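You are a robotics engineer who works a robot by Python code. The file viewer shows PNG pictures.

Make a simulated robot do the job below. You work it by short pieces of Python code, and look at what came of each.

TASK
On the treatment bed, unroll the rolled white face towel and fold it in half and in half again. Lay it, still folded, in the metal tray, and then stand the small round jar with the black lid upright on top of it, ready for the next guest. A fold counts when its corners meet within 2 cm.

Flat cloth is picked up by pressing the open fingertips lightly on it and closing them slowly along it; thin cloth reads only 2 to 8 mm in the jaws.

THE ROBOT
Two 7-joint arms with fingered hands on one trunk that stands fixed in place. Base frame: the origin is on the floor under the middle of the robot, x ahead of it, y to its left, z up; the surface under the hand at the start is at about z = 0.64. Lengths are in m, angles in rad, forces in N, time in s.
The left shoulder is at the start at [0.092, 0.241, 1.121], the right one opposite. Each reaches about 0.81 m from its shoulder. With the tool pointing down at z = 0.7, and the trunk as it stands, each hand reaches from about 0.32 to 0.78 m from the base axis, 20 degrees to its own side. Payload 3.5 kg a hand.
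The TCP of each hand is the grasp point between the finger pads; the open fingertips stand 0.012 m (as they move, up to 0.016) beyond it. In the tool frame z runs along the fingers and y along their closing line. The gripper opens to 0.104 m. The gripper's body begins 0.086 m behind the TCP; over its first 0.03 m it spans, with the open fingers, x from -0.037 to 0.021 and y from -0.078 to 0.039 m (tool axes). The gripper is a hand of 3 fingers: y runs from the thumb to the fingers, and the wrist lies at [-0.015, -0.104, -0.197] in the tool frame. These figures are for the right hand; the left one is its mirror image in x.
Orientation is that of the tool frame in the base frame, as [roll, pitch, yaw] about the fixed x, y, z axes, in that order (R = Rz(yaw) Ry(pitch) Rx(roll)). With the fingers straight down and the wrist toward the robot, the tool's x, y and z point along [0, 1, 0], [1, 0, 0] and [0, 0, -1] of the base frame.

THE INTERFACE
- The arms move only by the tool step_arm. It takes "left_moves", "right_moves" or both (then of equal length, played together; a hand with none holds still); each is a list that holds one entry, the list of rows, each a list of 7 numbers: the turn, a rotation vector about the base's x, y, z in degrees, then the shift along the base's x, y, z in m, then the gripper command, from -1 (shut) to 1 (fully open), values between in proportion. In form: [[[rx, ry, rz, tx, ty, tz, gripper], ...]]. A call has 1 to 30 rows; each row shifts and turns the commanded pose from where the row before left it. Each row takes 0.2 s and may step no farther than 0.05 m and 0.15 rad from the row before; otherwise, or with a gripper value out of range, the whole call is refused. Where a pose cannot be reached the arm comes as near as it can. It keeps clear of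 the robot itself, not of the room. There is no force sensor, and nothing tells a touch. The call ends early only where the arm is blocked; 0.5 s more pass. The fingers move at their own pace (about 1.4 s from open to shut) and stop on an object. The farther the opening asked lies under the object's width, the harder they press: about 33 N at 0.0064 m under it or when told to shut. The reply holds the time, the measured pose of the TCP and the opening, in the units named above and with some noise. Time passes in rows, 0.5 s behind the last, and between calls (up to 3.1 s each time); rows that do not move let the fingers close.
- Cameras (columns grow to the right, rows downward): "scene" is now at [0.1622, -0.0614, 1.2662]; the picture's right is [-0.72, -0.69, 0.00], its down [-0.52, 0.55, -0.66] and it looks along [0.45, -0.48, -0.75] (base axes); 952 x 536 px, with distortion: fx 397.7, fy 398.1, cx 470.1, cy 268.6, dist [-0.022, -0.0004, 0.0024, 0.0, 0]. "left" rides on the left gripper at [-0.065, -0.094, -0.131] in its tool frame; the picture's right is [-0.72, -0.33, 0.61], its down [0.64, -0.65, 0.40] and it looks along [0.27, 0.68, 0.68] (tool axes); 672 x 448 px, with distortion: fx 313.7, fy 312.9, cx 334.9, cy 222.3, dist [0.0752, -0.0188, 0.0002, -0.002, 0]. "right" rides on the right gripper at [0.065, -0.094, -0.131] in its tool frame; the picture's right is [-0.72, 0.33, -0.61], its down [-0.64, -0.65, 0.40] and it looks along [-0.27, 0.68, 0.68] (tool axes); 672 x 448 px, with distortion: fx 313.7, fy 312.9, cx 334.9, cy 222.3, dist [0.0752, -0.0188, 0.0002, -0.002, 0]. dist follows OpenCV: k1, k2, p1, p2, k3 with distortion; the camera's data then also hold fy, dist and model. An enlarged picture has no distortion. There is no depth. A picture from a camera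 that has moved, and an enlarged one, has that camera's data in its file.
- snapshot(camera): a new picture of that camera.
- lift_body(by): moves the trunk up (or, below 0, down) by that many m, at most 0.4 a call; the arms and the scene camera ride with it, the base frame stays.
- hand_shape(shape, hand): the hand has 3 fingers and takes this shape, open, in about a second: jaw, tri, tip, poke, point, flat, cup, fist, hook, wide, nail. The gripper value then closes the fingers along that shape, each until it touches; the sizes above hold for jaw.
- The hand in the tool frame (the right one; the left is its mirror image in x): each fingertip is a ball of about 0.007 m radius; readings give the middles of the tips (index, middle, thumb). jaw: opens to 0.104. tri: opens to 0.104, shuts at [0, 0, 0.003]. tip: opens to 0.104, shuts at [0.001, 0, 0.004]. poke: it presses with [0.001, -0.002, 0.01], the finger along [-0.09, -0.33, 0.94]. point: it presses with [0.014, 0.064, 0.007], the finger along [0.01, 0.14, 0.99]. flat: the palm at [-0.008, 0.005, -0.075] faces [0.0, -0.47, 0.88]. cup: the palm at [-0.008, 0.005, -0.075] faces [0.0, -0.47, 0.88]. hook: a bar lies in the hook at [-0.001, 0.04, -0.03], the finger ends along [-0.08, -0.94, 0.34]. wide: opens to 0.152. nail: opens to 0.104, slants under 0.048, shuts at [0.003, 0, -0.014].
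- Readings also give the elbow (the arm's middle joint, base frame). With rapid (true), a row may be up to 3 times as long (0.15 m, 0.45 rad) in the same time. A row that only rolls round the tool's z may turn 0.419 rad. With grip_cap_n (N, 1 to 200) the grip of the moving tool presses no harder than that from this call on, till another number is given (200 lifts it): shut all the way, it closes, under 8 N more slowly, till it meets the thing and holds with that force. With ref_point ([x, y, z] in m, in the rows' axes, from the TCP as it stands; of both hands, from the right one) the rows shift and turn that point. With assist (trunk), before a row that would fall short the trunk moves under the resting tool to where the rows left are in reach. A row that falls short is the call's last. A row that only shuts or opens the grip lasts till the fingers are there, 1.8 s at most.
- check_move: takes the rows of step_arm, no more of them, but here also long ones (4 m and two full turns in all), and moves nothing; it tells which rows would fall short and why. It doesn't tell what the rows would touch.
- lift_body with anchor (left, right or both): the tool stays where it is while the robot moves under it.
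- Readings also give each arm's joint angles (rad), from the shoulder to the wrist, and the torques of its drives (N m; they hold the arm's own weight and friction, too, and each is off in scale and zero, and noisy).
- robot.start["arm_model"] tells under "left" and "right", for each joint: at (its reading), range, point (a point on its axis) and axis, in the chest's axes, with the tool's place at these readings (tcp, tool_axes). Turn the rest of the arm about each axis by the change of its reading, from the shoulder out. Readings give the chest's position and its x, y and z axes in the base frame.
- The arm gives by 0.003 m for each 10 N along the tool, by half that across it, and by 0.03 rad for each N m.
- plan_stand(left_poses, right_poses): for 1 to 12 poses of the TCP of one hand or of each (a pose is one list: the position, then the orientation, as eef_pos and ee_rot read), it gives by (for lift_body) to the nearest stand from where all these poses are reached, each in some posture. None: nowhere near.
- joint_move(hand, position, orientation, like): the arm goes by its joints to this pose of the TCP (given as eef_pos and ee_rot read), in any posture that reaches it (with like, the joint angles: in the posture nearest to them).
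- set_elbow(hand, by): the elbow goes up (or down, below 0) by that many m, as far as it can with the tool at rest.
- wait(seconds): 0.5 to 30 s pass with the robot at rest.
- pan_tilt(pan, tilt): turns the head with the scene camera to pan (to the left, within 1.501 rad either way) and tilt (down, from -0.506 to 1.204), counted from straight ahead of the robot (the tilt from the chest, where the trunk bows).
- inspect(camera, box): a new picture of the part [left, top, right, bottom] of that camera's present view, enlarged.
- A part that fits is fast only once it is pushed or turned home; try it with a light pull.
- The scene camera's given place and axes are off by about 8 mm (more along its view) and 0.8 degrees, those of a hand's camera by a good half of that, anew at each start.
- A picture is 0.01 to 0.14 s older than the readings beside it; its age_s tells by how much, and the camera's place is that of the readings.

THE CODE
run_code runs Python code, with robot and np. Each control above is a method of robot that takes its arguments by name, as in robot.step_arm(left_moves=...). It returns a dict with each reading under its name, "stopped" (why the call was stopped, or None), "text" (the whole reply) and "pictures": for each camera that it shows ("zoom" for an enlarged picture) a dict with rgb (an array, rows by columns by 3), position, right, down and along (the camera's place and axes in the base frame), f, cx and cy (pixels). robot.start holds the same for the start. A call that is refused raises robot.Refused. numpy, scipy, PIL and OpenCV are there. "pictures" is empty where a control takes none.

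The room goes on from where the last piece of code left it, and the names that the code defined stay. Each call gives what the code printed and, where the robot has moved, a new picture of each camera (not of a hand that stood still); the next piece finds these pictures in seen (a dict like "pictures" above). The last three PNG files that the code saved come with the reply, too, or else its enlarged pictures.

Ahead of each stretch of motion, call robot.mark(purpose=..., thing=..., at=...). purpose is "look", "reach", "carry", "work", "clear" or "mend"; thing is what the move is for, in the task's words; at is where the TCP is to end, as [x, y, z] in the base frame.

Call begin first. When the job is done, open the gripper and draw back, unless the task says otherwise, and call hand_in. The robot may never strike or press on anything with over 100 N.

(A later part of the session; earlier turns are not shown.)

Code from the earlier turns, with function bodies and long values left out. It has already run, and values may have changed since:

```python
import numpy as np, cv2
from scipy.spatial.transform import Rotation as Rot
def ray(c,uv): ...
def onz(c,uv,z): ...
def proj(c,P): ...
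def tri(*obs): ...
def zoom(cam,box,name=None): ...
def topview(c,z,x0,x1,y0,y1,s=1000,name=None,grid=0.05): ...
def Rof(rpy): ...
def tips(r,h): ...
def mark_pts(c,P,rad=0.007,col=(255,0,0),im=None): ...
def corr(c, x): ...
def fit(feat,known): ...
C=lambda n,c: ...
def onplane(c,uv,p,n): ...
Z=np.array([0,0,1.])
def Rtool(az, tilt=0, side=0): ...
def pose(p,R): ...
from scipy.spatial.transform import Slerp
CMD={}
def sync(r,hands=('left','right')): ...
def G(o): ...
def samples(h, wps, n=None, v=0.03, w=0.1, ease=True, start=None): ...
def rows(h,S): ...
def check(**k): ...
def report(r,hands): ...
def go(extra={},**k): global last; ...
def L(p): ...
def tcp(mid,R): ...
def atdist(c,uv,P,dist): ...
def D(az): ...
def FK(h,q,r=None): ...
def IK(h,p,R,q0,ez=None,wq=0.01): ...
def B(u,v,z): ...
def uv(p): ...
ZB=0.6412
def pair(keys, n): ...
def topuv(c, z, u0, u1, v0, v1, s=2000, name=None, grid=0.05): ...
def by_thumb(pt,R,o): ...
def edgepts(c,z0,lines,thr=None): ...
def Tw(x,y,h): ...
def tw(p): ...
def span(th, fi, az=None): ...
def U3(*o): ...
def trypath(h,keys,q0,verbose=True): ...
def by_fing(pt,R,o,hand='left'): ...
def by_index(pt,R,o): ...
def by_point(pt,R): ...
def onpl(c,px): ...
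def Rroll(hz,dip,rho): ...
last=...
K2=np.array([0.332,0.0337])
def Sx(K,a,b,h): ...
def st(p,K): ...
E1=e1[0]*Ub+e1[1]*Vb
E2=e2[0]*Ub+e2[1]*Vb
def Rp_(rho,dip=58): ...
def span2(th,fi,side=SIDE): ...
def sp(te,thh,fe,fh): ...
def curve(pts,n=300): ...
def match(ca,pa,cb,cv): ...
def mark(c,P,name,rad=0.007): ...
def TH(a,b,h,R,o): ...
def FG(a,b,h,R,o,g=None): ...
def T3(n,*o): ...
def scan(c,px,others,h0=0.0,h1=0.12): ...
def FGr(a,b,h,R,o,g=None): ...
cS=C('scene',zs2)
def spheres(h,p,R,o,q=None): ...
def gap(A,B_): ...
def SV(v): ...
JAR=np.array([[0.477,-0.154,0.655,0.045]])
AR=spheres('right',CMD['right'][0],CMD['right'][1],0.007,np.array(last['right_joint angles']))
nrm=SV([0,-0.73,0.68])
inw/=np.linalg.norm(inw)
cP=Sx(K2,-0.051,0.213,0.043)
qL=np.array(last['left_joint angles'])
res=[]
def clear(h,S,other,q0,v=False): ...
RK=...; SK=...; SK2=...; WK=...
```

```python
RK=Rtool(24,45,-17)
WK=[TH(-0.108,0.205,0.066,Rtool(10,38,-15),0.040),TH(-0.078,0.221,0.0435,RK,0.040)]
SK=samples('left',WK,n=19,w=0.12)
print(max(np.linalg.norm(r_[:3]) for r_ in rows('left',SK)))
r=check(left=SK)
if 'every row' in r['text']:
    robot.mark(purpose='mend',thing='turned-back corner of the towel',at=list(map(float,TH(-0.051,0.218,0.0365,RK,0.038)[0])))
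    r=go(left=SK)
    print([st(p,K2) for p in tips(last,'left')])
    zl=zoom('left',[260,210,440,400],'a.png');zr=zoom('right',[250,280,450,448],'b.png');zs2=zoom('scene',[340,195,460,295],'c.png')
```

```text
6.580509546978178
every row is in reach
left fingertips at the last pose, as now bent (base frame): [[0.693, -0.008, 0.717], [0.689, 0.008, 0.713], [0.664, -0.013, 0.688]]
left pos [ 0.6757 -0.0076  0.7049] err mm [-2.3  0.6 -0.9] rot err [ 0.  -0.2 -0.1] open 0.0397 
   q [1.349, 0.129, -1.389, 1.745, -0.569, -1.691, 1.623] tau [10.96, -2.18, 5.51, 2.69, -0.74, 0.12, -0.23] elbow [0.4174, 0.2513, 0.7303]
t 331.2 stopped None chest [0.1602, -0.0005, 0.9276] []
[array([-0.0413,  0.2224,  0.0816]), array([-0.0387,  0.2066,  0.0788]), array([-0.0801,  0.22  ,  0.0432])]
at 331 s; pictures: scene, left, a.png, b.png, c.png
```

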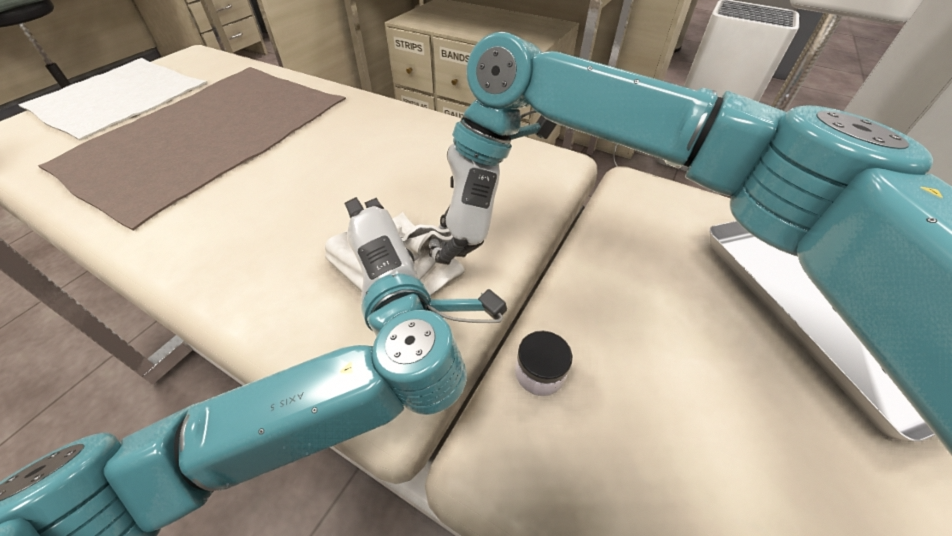

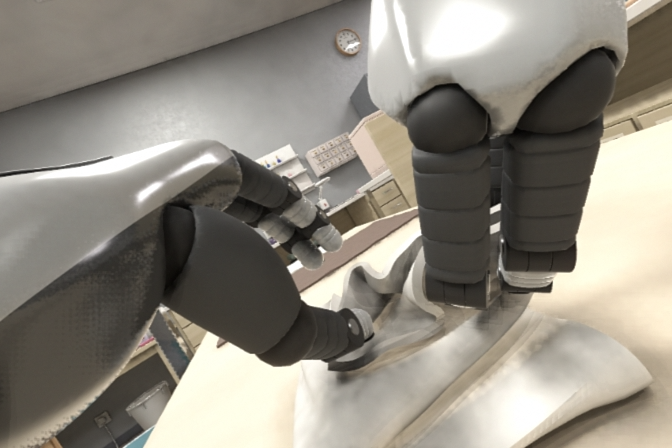

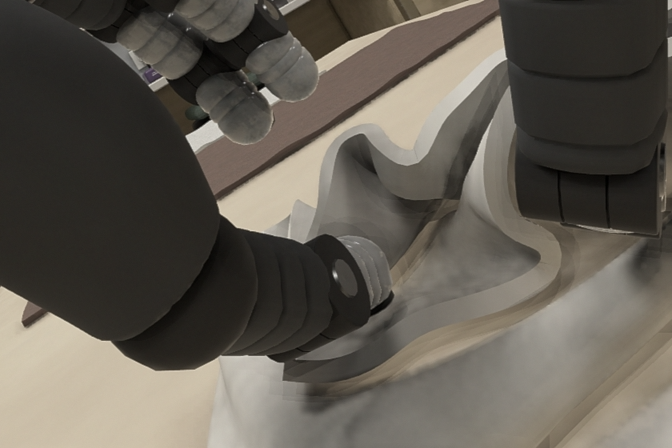

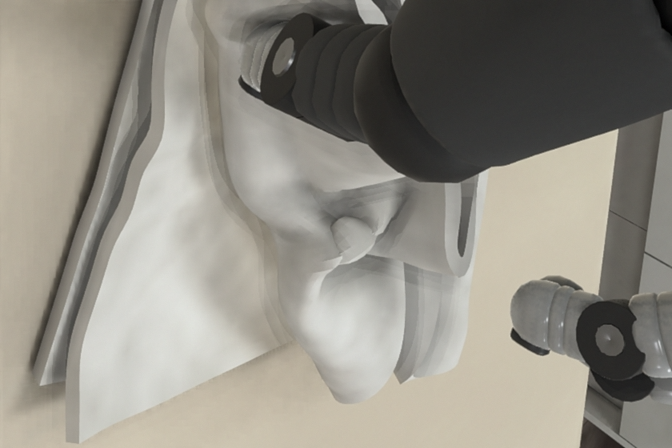

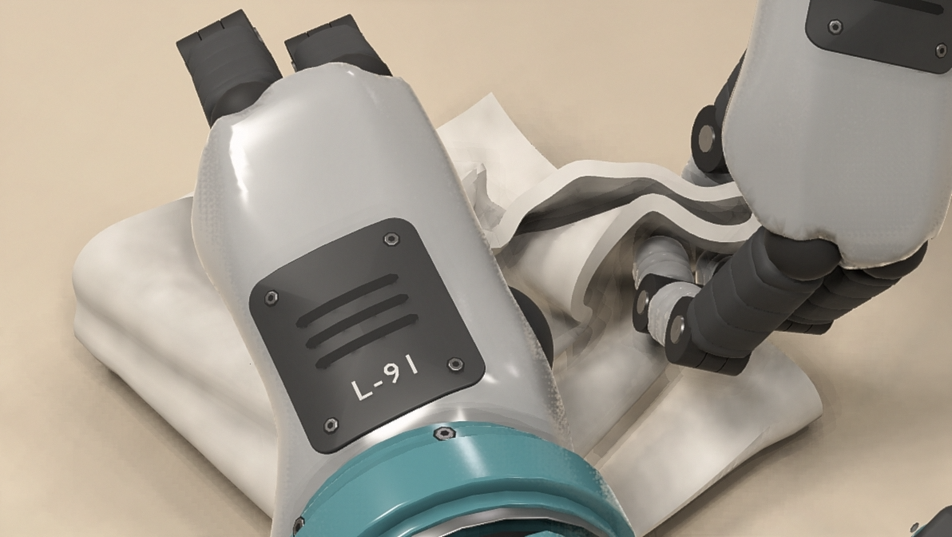

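```python
W=[TH(-0.056,0.2205,0.0385,RK,0.038),TH(-0.049,0.2185,0.038,RK,0.022)]
S=samples('left',W,n=7)
r=go(left=S)
print([st(p,K2) for p in tips(last,'left')])
zl=zoom('left',[260,210,440,400],'a.png');zr=zoom('right',[250,280,450,448],'b.png')
```

```text
left pos [0.6964 0.0025 0.6914] err mm [-2.2  1.  -2.6] rot err [ 0.  -0.2 -0.2] open 0.0255 
   q [1.342, 0.15, -1.372, 1.682, -0.564, -1.611, 1.655] tau [10.97, -1.41, 5.83, 3.07, -0.84, 0.18, -0.25] elbow [0.4159, 0.257, 0.7307]
t 333.1 stopped None chest [0.1603, -0.0004, 0.9275] []
[array([-0.026 ,  0.2212,  0.0631]), array([-0.0238,  0.2047,  0.0583]), array([-0.0522,  0.2171,  0.0348])]
at 334 s; pictures: scene, left, a.png, b.png
```

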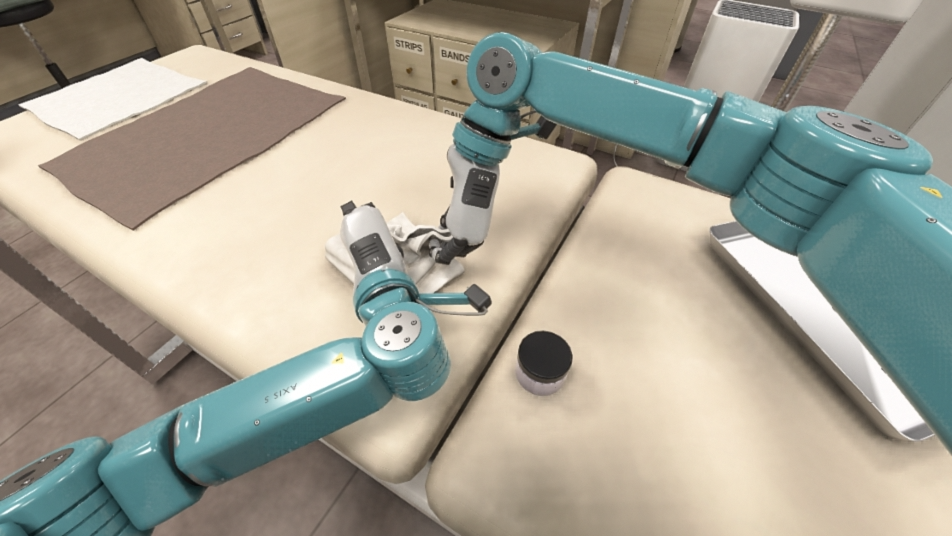

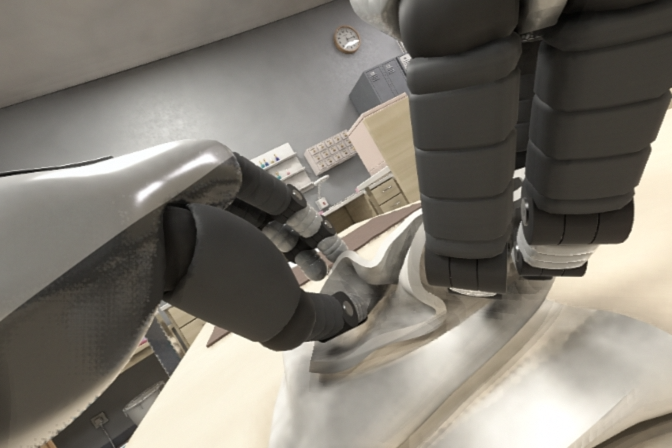

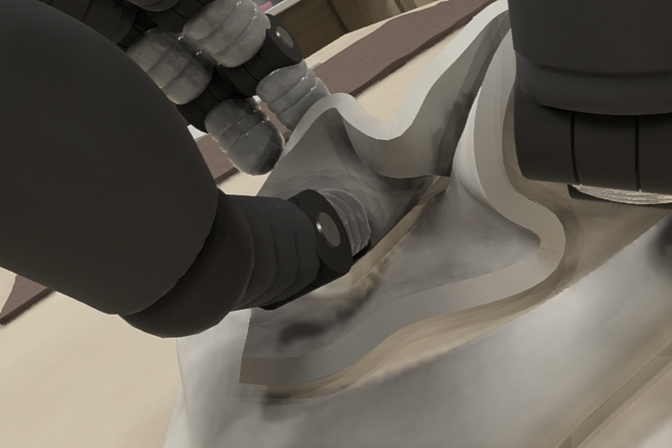

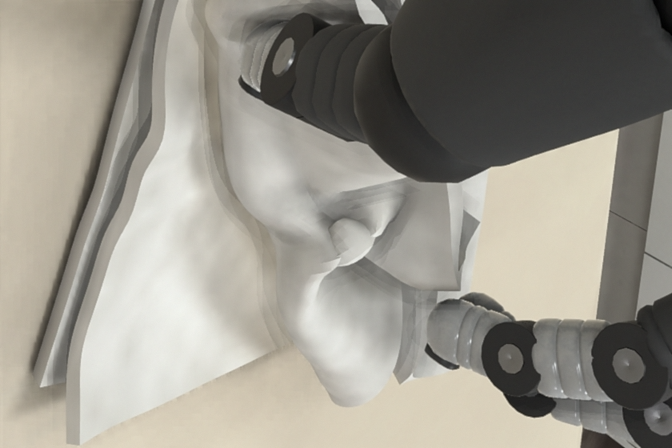

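```python
W=[TH(-0.047,0.2175,0.040,RK,0.005)]
S=samples('left',W,n=4)
S+=[(S[-1][0],RK,-1.0)]*2
r=go(left=S,extra=dict(grip_cap_n=8))
print([st(p,K2) for p in tips(last,'left')])
zl=zoom('left',[270,220,420,380],'a.png');zr=zoom('right',[280,300,450,448],'b.png')
```

```text
left pos [0.6921 0.0002 0.6874] err mm [-2.5 -0.5 -2.5] rot err [ 0.  -0.2 -0.2] open 0.01 
   q [1.332, 0.147, -1.379, 1.684, -0.576, -1.616, 1.66] tau [11.04, -1.87, 5.79, 3.08, -0.85, 0.17, -0.27] elbow [0.413, 0.2597, 0.7294]
t 335.5 stopped None chest [0.1603, -0.0004, 0.9275] []
[array([-0.0377,  0.2218,  0.0512]), array([-0.0336,  0.2052,  0.0494]), array([-0.0491,  0.2179,  0.0411])]
at 336 s; pictures: scene, left, a.png, b.png
```

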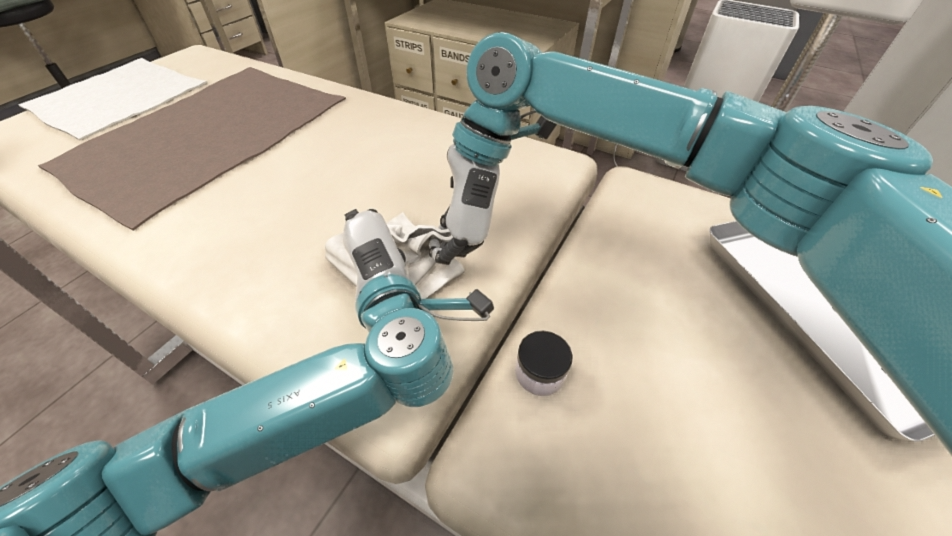

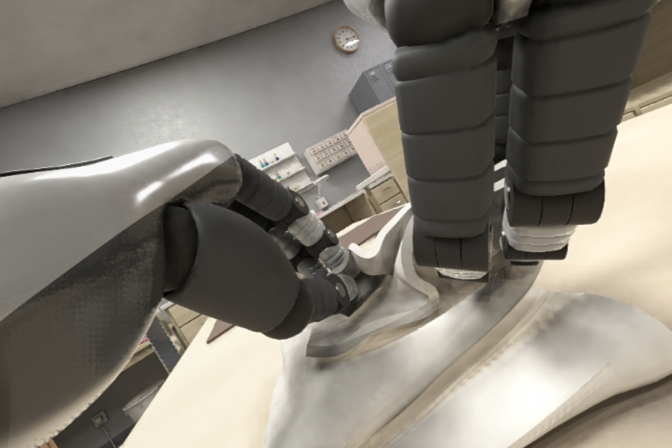

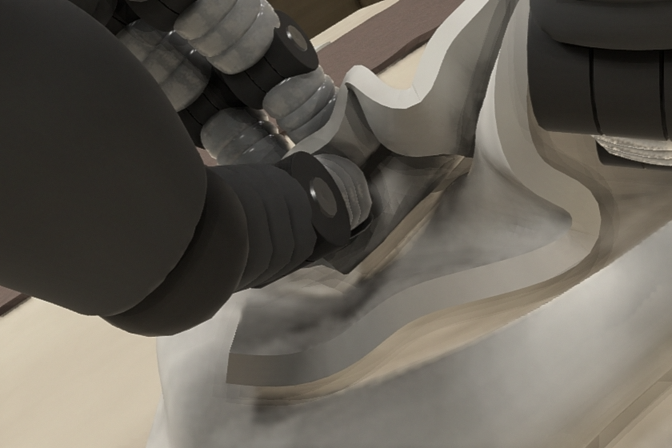

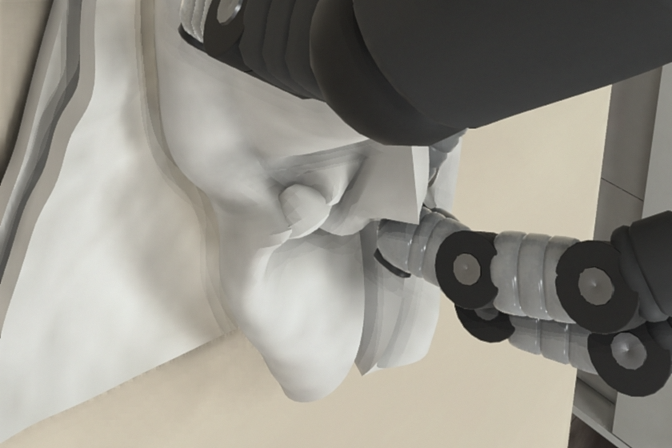

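```python
cl=C('left',zl)
eS=curve([(410,301),(435,299),(460,285),(490,265),(520,254),(550,238),(568,215)])
for px in [(230,368),(300,368),(350,350),(400,310),(480,280),(560,250)]:
    P,er=scan(cl,px,[(cS,eS)],0.015,0.05);print(px,st(P,K2),er,proj(cS,P)[0].round())
print(st(np.array(cl['position']),K2))
zl2=zoom('left',[300,290,420,380],'a.png')
```

```text
(230, 368) [-0.0909  0.1998  0.0345] 0.0022 [408. 309.]
(300, 368) [-0.0838  0.2063  0.027 ] 0.0001 [421. 301.]
(350, 350) [-0.084   0.2145  0.026 ] 0.0003 [447. 291.]
(400, 310) [-0.0844  0.2242  0.028 ] 0.0003 [476. 274.]
(480, 280) [-0.0833  0.2367  0.026 ] 0.0002 [511. 258.]
(560, 250) [-0.0809  0.249   0.0235] 0.0001 [544. 242.]
[-0.2128  0.251   0.0777]
at 336 s; pictures: a.png
```

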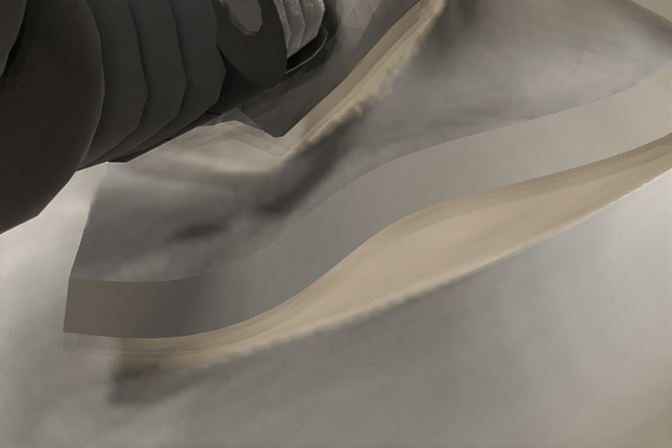

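```python
Rj=Rtool(-33,6,0)
Wj=[FG(-0.053,0.224,0.055,Rtool(-8,26,-8),0.006,-1.0),FG(-0.0675,0.2285,0.048,Rj,0.006,-1.0),FG(-0.0675,0.2285,0.0385,Rj,0.006,-1.0)]
Sj=samples('left',Wj,n=15)
print(max(np.linalg.norm(r_[:3]) for r_ in rows('left',Sj)))
r=check(left=Sj)
q=clear('left',Sj,AR,last['left_joint angles'])
Sk=samples('left',[FG(-0.0675,0.2285,0.0385,Rtool(-33,-2,0),0.040),FG(-0.0675,0.2285,0.0385,Rtool(-33,13,0),0.040)],n=8,start=Sj[-1])
q=clear('left',Sk,AR,q)
```

```text
5.402149398635307
every row is in reach
left fingertips at the last pose, as now bent (base frame): [[0.668, -0.025, 0.68], [0.678, -0.012, 0.68], [0.657, -0.012, 0.68]]
gap other 0.027 at row 14 spheres (2, 10) jar 0.052 low 0.044 q end [ 1.67  0.34 -1.26  1.67  0.77 -1.18  0.71] err 0.0000
gap other 0.025 at row 2 spheres (2, 10) jar 0.139 low 0.108 q end [ 1.58  0.44 -1.26  1.84  0.6  -1.12  0.81] err 0.0000
at 336 s; pictures: scene
```

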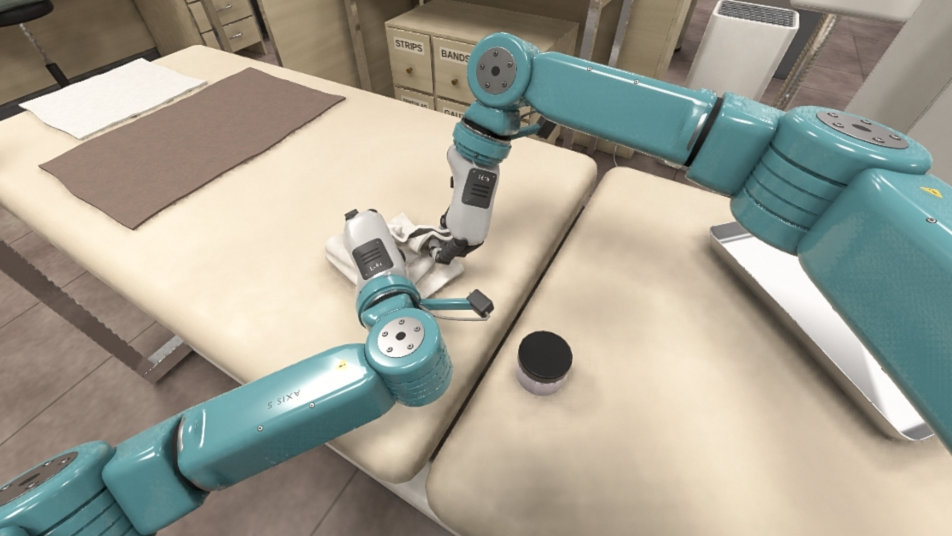

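```python
Sj=samples('left',Wj[:2],n=13)
print(max(np.linalg.norm(r_[:3]) for r_ in rows('left',Sj)))
robot.mark(purpose='mend',thing='turned-back corner of the towel',at=list(map(float,Wj[2][0])))
r=go(left=Sj)
print([st(p,K2) for p in tips(last,'left')])
zl=zoom('left',[270,210,430,380],'a.png');zr=zoom('right',[280,280,460,448],'b.png');zs2=zoom('scene',[350,210,450,290],'c.png')
```

```text
6.062942237900855
left pos [ 0.6638 -0.0145  0.6903] err mm [-1.7  1.6 -2.4] rot err [-0.1 -0.1 -0.3] open 0.0034 
   q [1.686, 0.351, -1.265, 1.689, 0.785, -1.19, 0.719] tau [13.37, -0.58, 7.28, 1.58, -0.13, 0.6, -0.28] elbow [0.4547, 0.3205, 0.826]
t 338.4 stopped None chest [0.1606, -0.0004, 0.9269] []
[array([-0.0771,  0.2308,  0.0464]), array([-0.0638,  0.2189,  0.047 ]), array([-0.0821,  0.2157,  0.0462])]
at 339 s; pictures: scene, left, a.png, b.png, c.png
```

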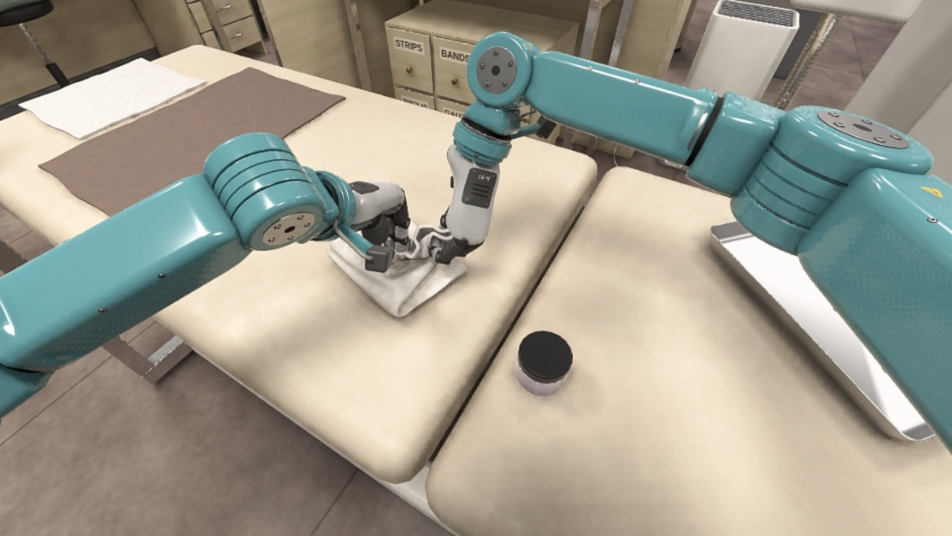

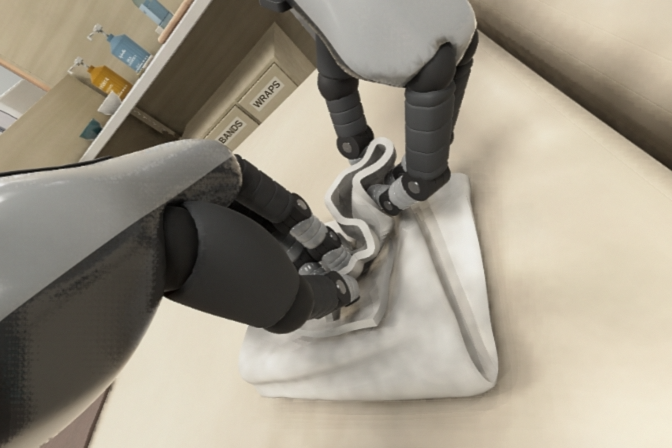

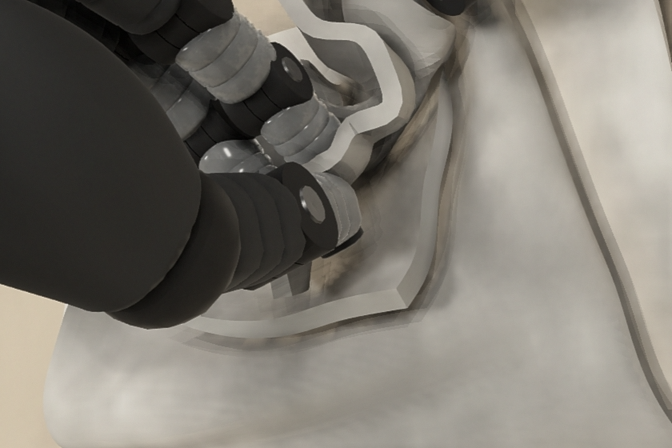

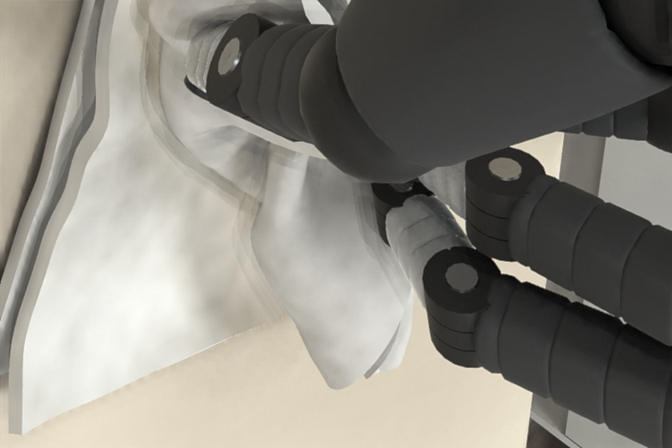

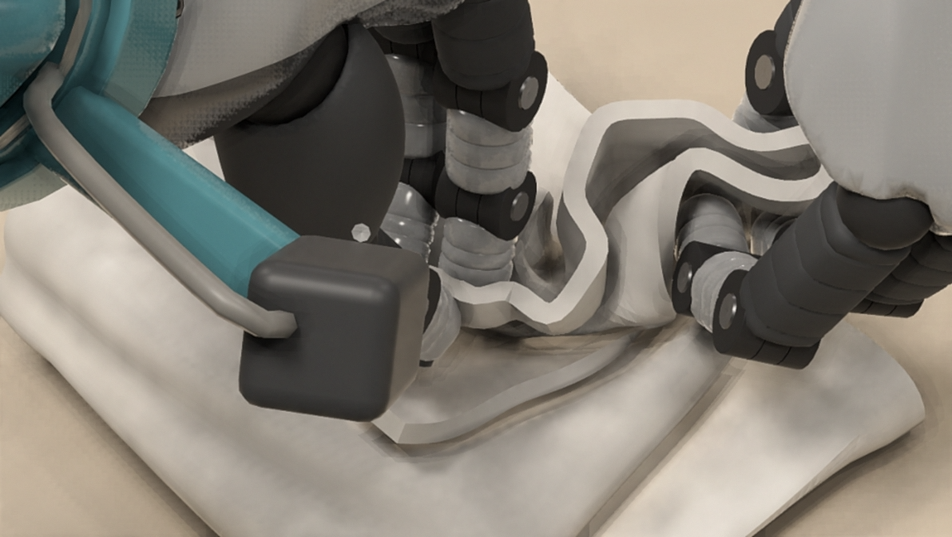

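```python
cl=C('left',zl);cs=C('scene',zs2)
T3('K2',(cl,(402,303)),(cs,(400,433)))
print('K4',[st(onz(cl,(299,290),ZB+h),K2) for h in (0.032,0.038,0.044,0.05)])
for px in [(320,318),(230,325),(180,322)]: print('K2 side',[st(onz(cl,px,ZB+h),K2) for h in (0.032,0.038)])
zl2=zoom('left',[305,275,385,345],'a.png')
```

```text
K2 [-0.1113  0.1965  0.0545] [0.0017, 0.0017]
K4 [array([-0.066 ,  0.2013,  0.032 ]), array([-0.0717,  0.1999,  0.038 ]), array([-0.0774,  0.1985,  0.044 ]), array([-0.0832,  0.1971,  0.05  ])]
K2 side [array([-0.0735,  0.1959,  0.032 ]), array([-0.0789,  0.1947,  0.038 ])]
K2 side [array([-0.0471,  0.1926,  0.032 ]), array([-0.0536,  0.1916,  0.038 ])]
K2 side [array([-0.0295,  0.1921,  0.032 ]), array([-0.0368,  0.1911,  0.038 ])]
at 339 s; pictures: a.png
```

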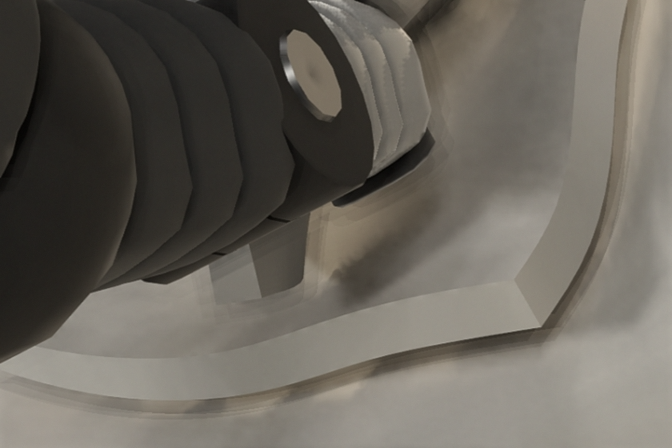

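```python
Rj=Rtool(-45,6,0)
Sj=samples('left',[FG(-0.072,0.2305,0.045,Rj,0.004,-1.0),FG(-0.072,0.2305,0.0375,Rj,0.004,-1.0)],n=5)
Sk=samples('left',[FG(-0.072,0.2305,0.0365,Rtool(-45,1,0),0.020),FG(-0.072,0.2305,0.0365,Rtool(-45,0,0),0.038),FG(-0.072,0.2305,0.0365,Rtool(-45,9,0),0.040)],n=9,start=(Sj[-1][0],Rj,G(0.004)))
clear('left',Sj+Sk,AR,last['left_joint angles'])
r=go(left=Sj+Sk)
print([st(p,K2) for p in tips(last,'left')])
zl=zoom('left',[270,210,430,380],'a.png');zr=zoom('right',[280,280,460,448],'b.png');zs2=zoom('scene',[350,210,450,290],'c.png')
```

```text
gap other 0.019 at row 8 spheres (2, 10) jar 0.155 low 0.111 q end [ 1.63  0.45 -1.26  1.74  0.88 -1.02  0.49] err 0.0000
left pos [ 0.6487 -0.0042  0.677 ] err mm [-2.2  1.4 -1. ] rot err [ 0.1 -0.  -0.3] open 0.0387 
   q [1.635, 0.459, -1.271, 1.751, 0.887, -1.018, 0.494] tau [12.08, -0.06, 7.09, 1.51, 0.02, 0.67, -0.29] elbow [0.4416, 0.3474, 0.8166]
t 341.8 stopped None chest [0.1586, 0.0001, 0.9268] []
[array([-0.0809,  0.2323,  0.0363]), array([-0.066 ,  0.2256,  0.0359]), array([-0.0984,  0.1814,  0.0288])]
at 342 s; pictures: scene, left, a.png, b.png, c.png
```

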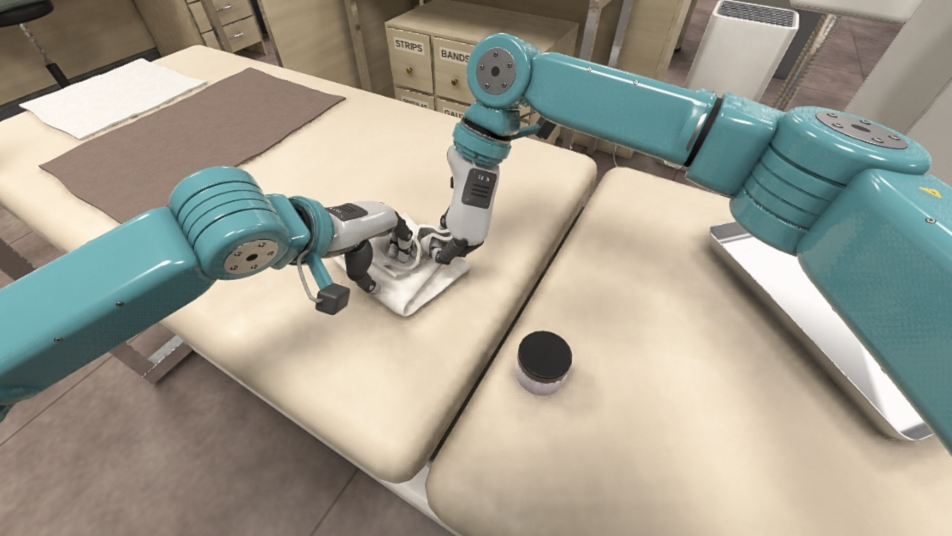

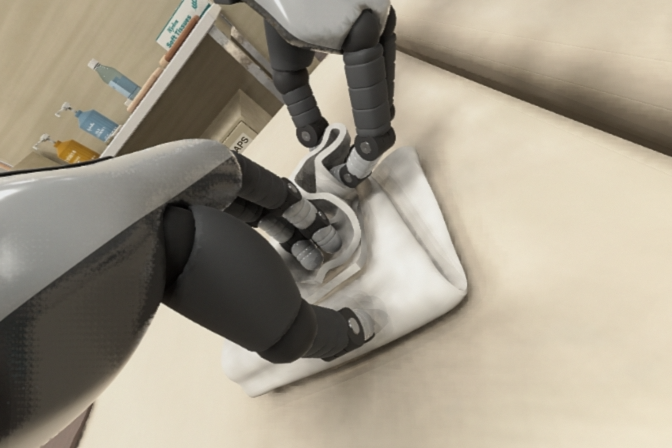

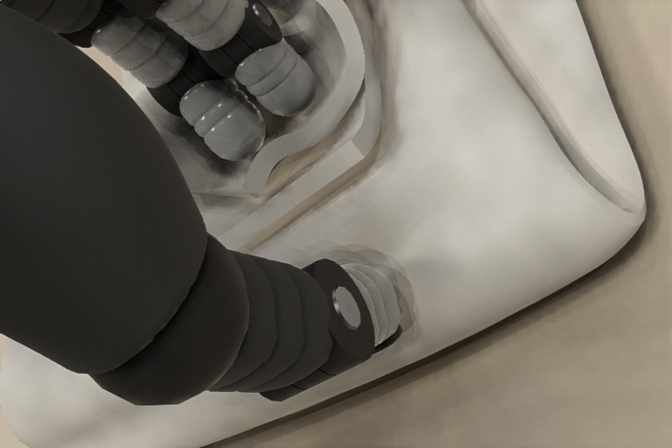

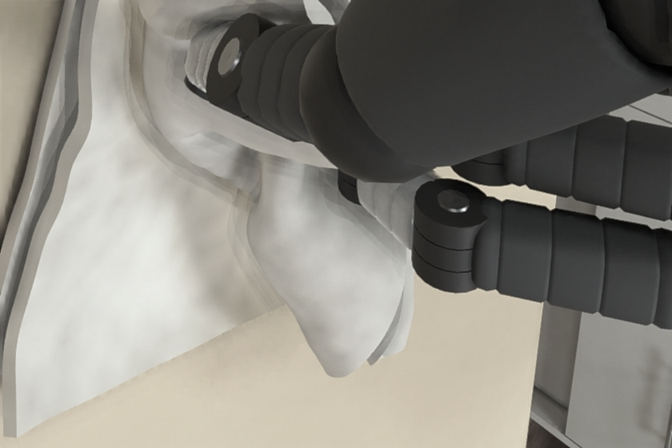

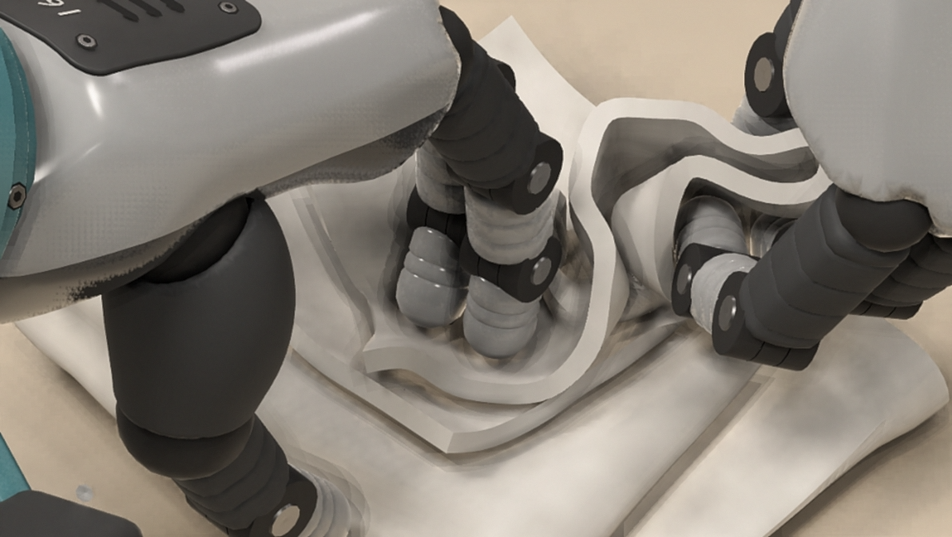

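```python
zl2=zoom('left',[290,225,390,315],'a.png');zs3=zoom('scene',[375,245,425,287],'b.png')
cl=C('left',zl);cs=C('scene',zs2)
T3('K2',(cl,(357,150)),(cs,(452,441)))
T3('K4',(cl,(252,185)),(cs,(366,358)))
print(st(np.array(cl['position']),K2),st(np.array(cs['position']),K2))
for n,px in [('K2',(357,150)),('K4',(252,185)),('side',(280,205)),('side',(225,243))]: print(n,[st(onz(cl,px,ZB+h),K2) for h in (0.026,0.032,0.038,0.044)])
for n,px in [('K2',(452,441)),('K4',(366,358))]: print(n,[st(onz(cs,px,ZB+h),K2) for h in (0.026,0.032,0.038,0.044)])
```

```text
K2 [-0.0933  0.2137  0.0242] [0.0001, 0.0001]
K4 [-0.0721  0.2071  0.0337] [0.0002, 0.0002]
[-0.195   0.1258  0.147 ] [-0.4278  0.0986  0.4251]
K2 [array([-0.0946,  0.2124,  0.026 ]), array([-0.0996,  0.2081,  0.032 ]), array([-0.1046,  0.2038,  0.038 ]), array([-0.1096,  0.1995,  0.044 ])]
K4 [array([-0.0634,  0.2127,  0.026 ]), array([-0.07  ,  0.2084,  0.032 ]), array([-0.0765,  0.2041,  0.038 ]), array([-0.083 ,  0.1998,  0.044 ])]
side [array([-0.0733,  0.2051,  0.026 ]), array([-0.0794,  0.2012,  0.032 ]), array([-0.0854,  0.1973,  0.038 ]), array([-0.0914,  0.1933,  0.044 ])]
side [array([-0.0568,  0.1999,  0.026 ]), array([-0.0637,  0.1962,  0.032 ]), array([-0.0705,  0.1925,  0.038 ]), array([-0.0774,  0.1888,  0.044 ])]
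K2 [array([-0.0949,  0.2131,  0.026 ]), array([-0.0999,  0.2114,  0.032 ]), array([-0.1049,  0.2097,  0.038 ]), array([-0.1099,  0.208 ,  0.044 ])]
K4 [array([-0.0654,  0.2093,  0.026 ]), array([-0.0708,  0.2076,  0.032 ]), array([-0.0763,  0.206 ,  0.038 ]), array([-0.0817,  0.2043,  0.044 ])]
at 342 s; pictures: a.png, b.png
```

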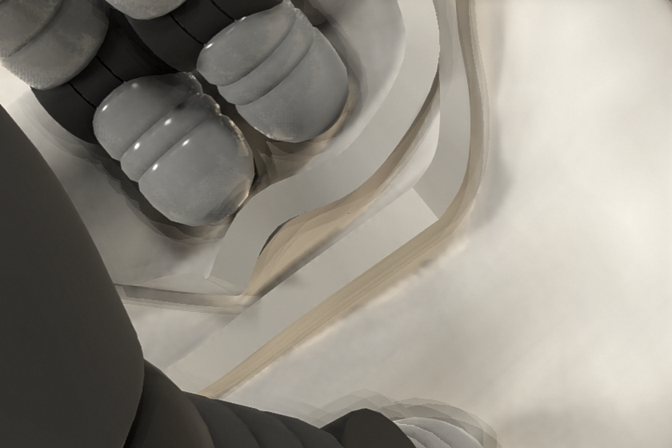

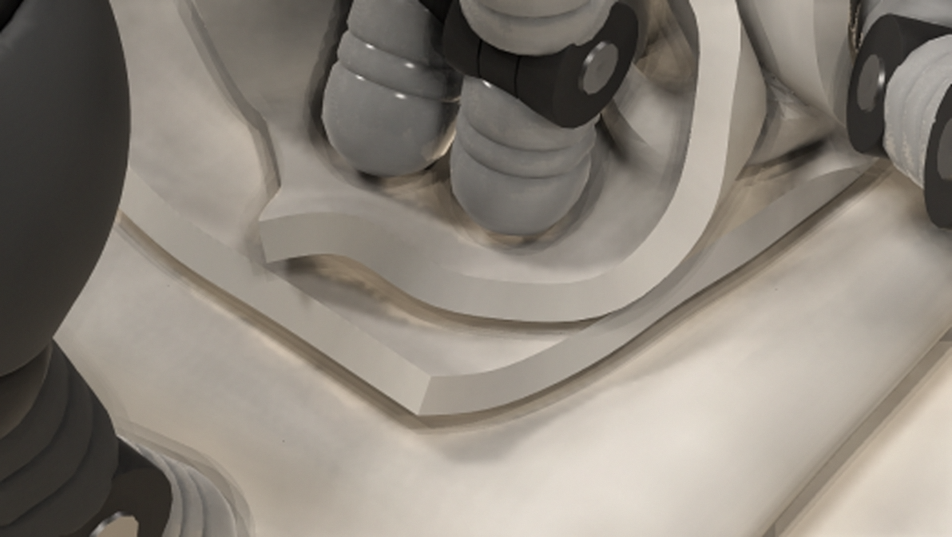

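```python
def SP(th,fi,g=None):
    p,R,gg=span(Sx(K2,*th),Sx(K2,*fi));return (p+np.array([0.002,-0.0013,0.0008]),R,gg if g is None else g)
fi=np.array([-0.0735,0.229,0.036]);d=np.array([0.42,0.907,0])
def th_(dist,h): 
    q=fi-d*dist;return (q[0],q[1],h)
W=[SP(th_(0.036,0.0365),fi),SP(th_(0.024,0.0335),fi),SP(th_(0.0165,0.0325),fi+[0,0,0.003]),SP(th_(0.011,0.033),fi+[0.001,0.002,0.0075])]
for p,R,g in W: print(st(p,K2),np.round(np.degrees(np.arcsin(R[2,1])),1),round((g+1)*0.052,4))
S=samples('left',W,n=10)
S[-1]=(S[-1][0],S[-1][1],-1.0);S+=[S[-1]]*2
print(max(np.linalg.norm(r_[:3]) for r_ in rows('left',S)))
clear('left',S,AR,last['left_joint angles'])
r=go(left=S,extra=dict(grip_cap_n=9))
print([st(p,K2) for p in tips(last,'left')])
zl=zoom('left',[280,220,410,350],'a.png');zs2=zoom('scene',[350,210,450,290],'c.png')
```

```text
[-0.0796  0.2146  0.04  ] -0.8 0.022
[-0.0772  0.2198  0.0385] 5.9 0.0101
[-0.076   0.2224  0.0393] 21.5 0.0037
[-0.0747  0.2253  0.0414] 38.4 0.0029
5.982984636270004
gap other 0.021 at row 1 spheres (2, 10) jar 0.145 low 0.050 q end [ 1.26  0.52 -1.08  1.83  0.35 -0.54  0.61] err 0.0000
left pos [ 0.6641 -0.0186  0.6822] err mm [-3.3  0.2 -0.4] rot err [ 0.1 -0.2 -0.5] open 0.0136 
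   q [1.276, 0.543, -1.112, 1.85, 0.319, -0.522, 0.653] tau [10.78, 0.48, 6.8, 3.24, -0.06, 0.78, -0.27] elbow [0.3848, 0.3752, 0.7394]
t 344.9 stopped None chest [0.1588, 0.0001, 0.9264] []
[array([-0.0785,  0.2373,  0.0458]), array([-0.0631,  0.2309,  0.0469]), array([-0.0813,  0.219 ,  0.0346])]
at 345 s; pictures: scene, left, a.png, c.png
```

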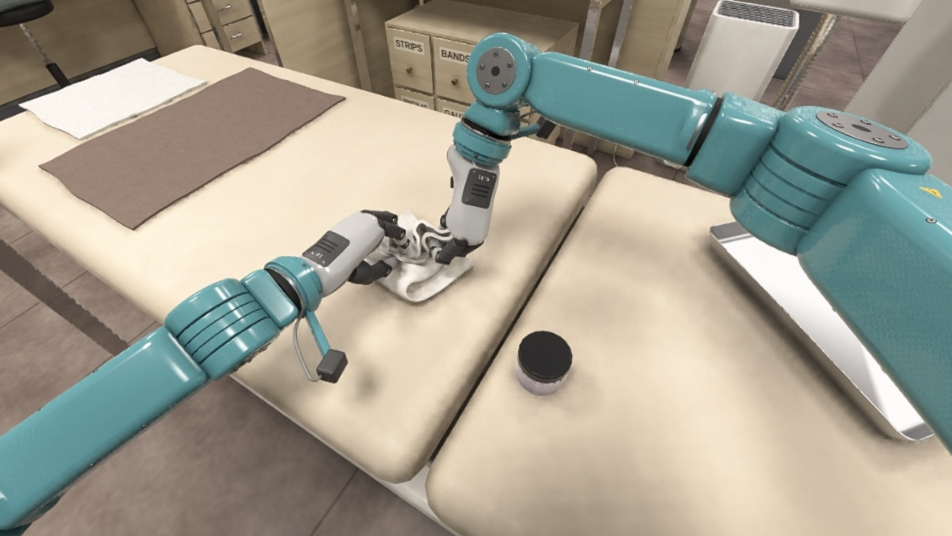

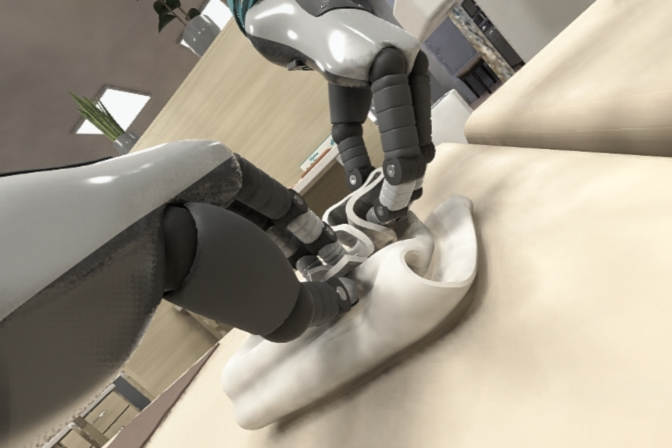

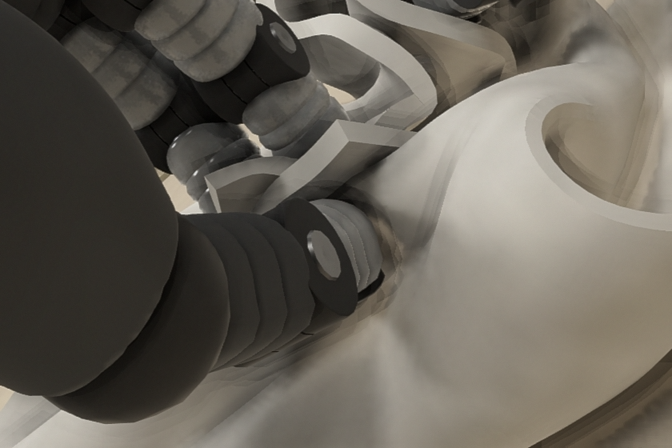

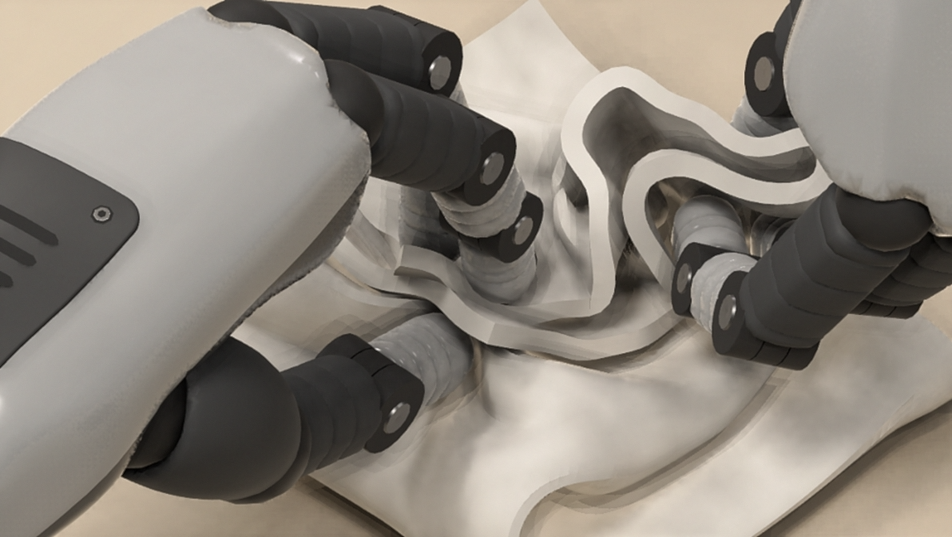

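```python
r=robot.wait(seconds=0.5);last=r;print(r['left_opening'],r['right_opening'],[st(p,K2) for p in tips(last,'left')])
zl=zoom('left',[295,240,385,320],'a.png');zs2=zoom('scene',[380,235,430,275],'b.png');zs3=zoom('scene',[330,200,490,320],'c.png')
```

```text
0.0135 0.0072 [array([-0.0786,  0.2374,  0.0456]), array([-0.0632,  0.2309,  0.0467]), array([-0.0812,  0.219 ,  0.0345])]
at 345 s; pictures: scene, a.png, b.png, c.png
```

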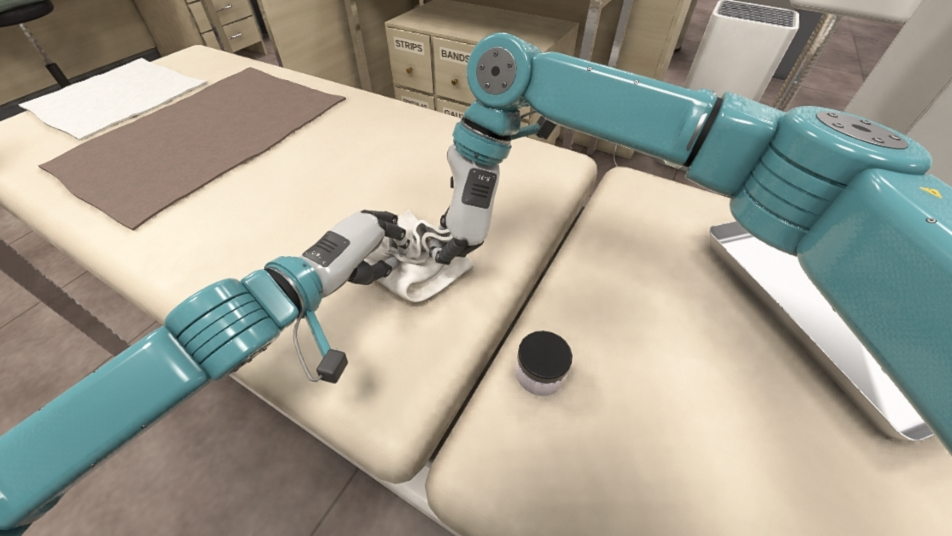

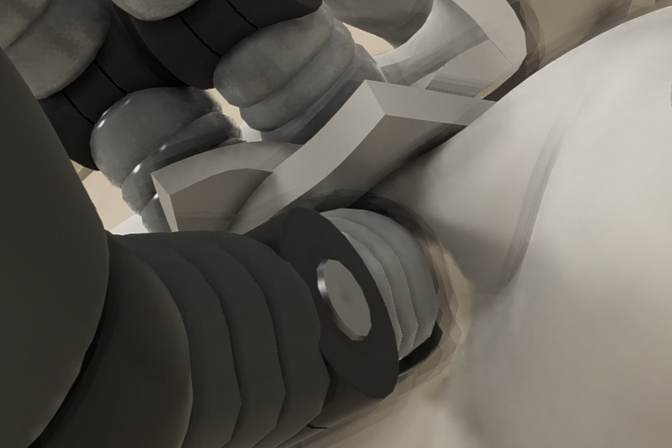

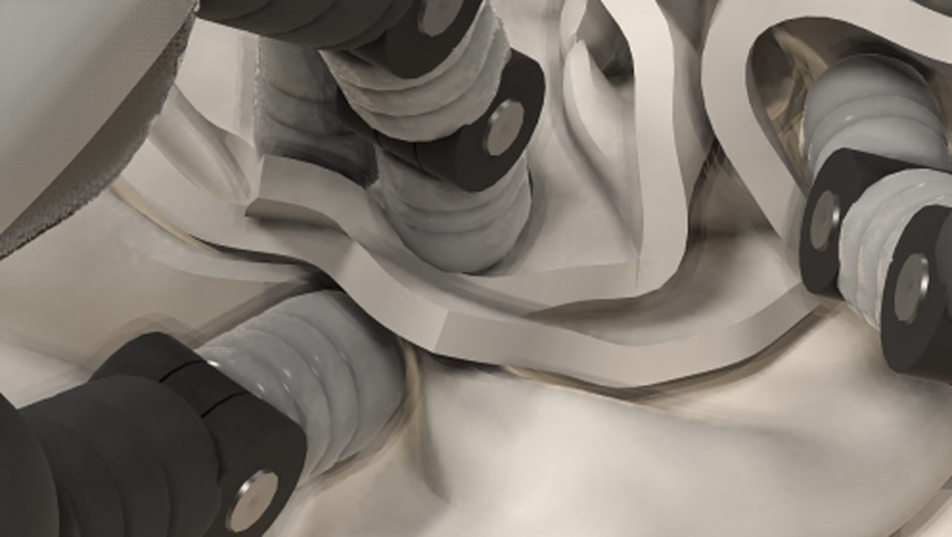

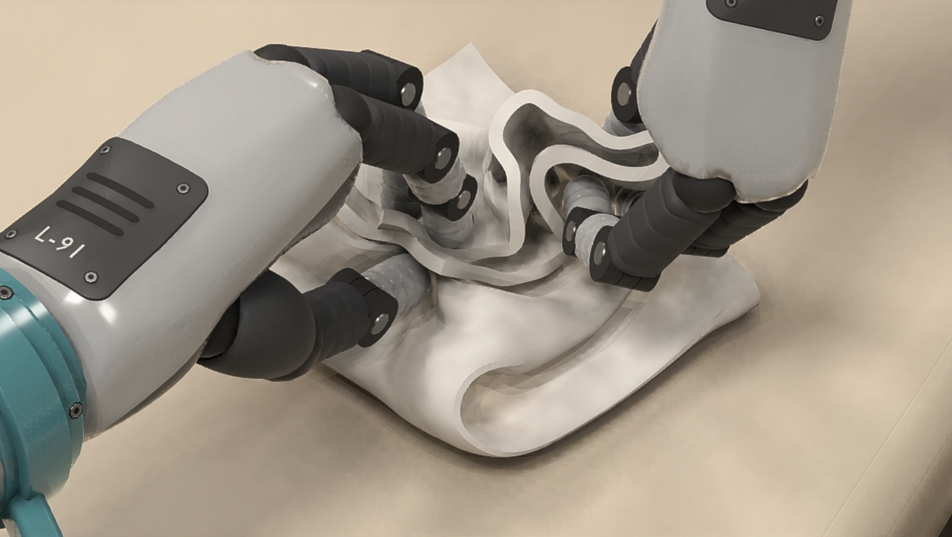

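```python
W=[SP(th_(0.021,0.031),fi+[0,0.001,0.006]),SP(th_(0.036,0.030),fi+[0,0,0.002]),SP(th_(0.052,0.029),fi+[0,0,0.002])]
S=samples('left',W,n=9,start=(CMD['left'][0],CMD['left'][1],G(0.012)))
RK=Rtool(24,45,-17)
W2=[(W[-1][0]+0.03*Z-0.006*E2,Rtool(-40,12,0),G(0.04)),TH(-0.108,0.200,0.066,Rtool(0,34,-12),0.040),TH(-0.092,0.218,0.052,RK,0.040)]
S+=samples('left',W2,n=16,start=S[-1],w=0.12)
print(max(np.linalg.norm(r_[:3]) for r_ in rows('left',S)))
clear('left',S,AR,last['left_joint angles'])
r=check(left=S)
if 'every row' in r['text']:
    robot.mark(purpose='mend',thing='turned-back corner of the towel',at=list(map(float,S[-1][0])))
    r=go(left=S[:14])
    print([st(p,K2) for p in tips(last,'left')]);Srest=S[14:]
    zl=zoom('left',[260,190,460,390],'a.png');zr=zoom('right',[250,280,460,448],'b.png');zs2=zoom('scene',[330,200,490,320],'c.png')
```

```text
5.608129626136147
gap other 0.024 at row 7 spheres (2, 10) jar 0.048 low 0.039 q end [ 1.32  0.11 -1.36  1.79 -0.59 -1.72  1.57] err 0.0000
every row is in reach
left fingertips at the last pose, as now bent (base frame): [[0.672, -0.012, 0.721], [0.67, 0.005, 0.718], [0.657, -0.013, 0.707]]
left pos [0.6478 0.0005 0.7163] err mm [-1.7  0.4 -1.2] rot err [-0.2  0.  -0.6] open 0.0386 
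   q [1.597, 0.501, -1.239, 1.974, 0.518, -1.141, 0.939] tau [11.66, 0.89, 7.36, 1.78, -0.5, 0.56, -0.23] elbow [0.4328, 0.3603, 0.8095]
t 348.6 stopped None chest [0.1601, 0.0006, 0.9248] []
[array([-0.073 ,  0.2247,  0.0806]), array([-0.0604,  0.2143,  0.0798]), array([-0.103 ,  0.1808,  0.0632])]
at 349 s; pictures: scene, left, a.png, b.png, c.png
```

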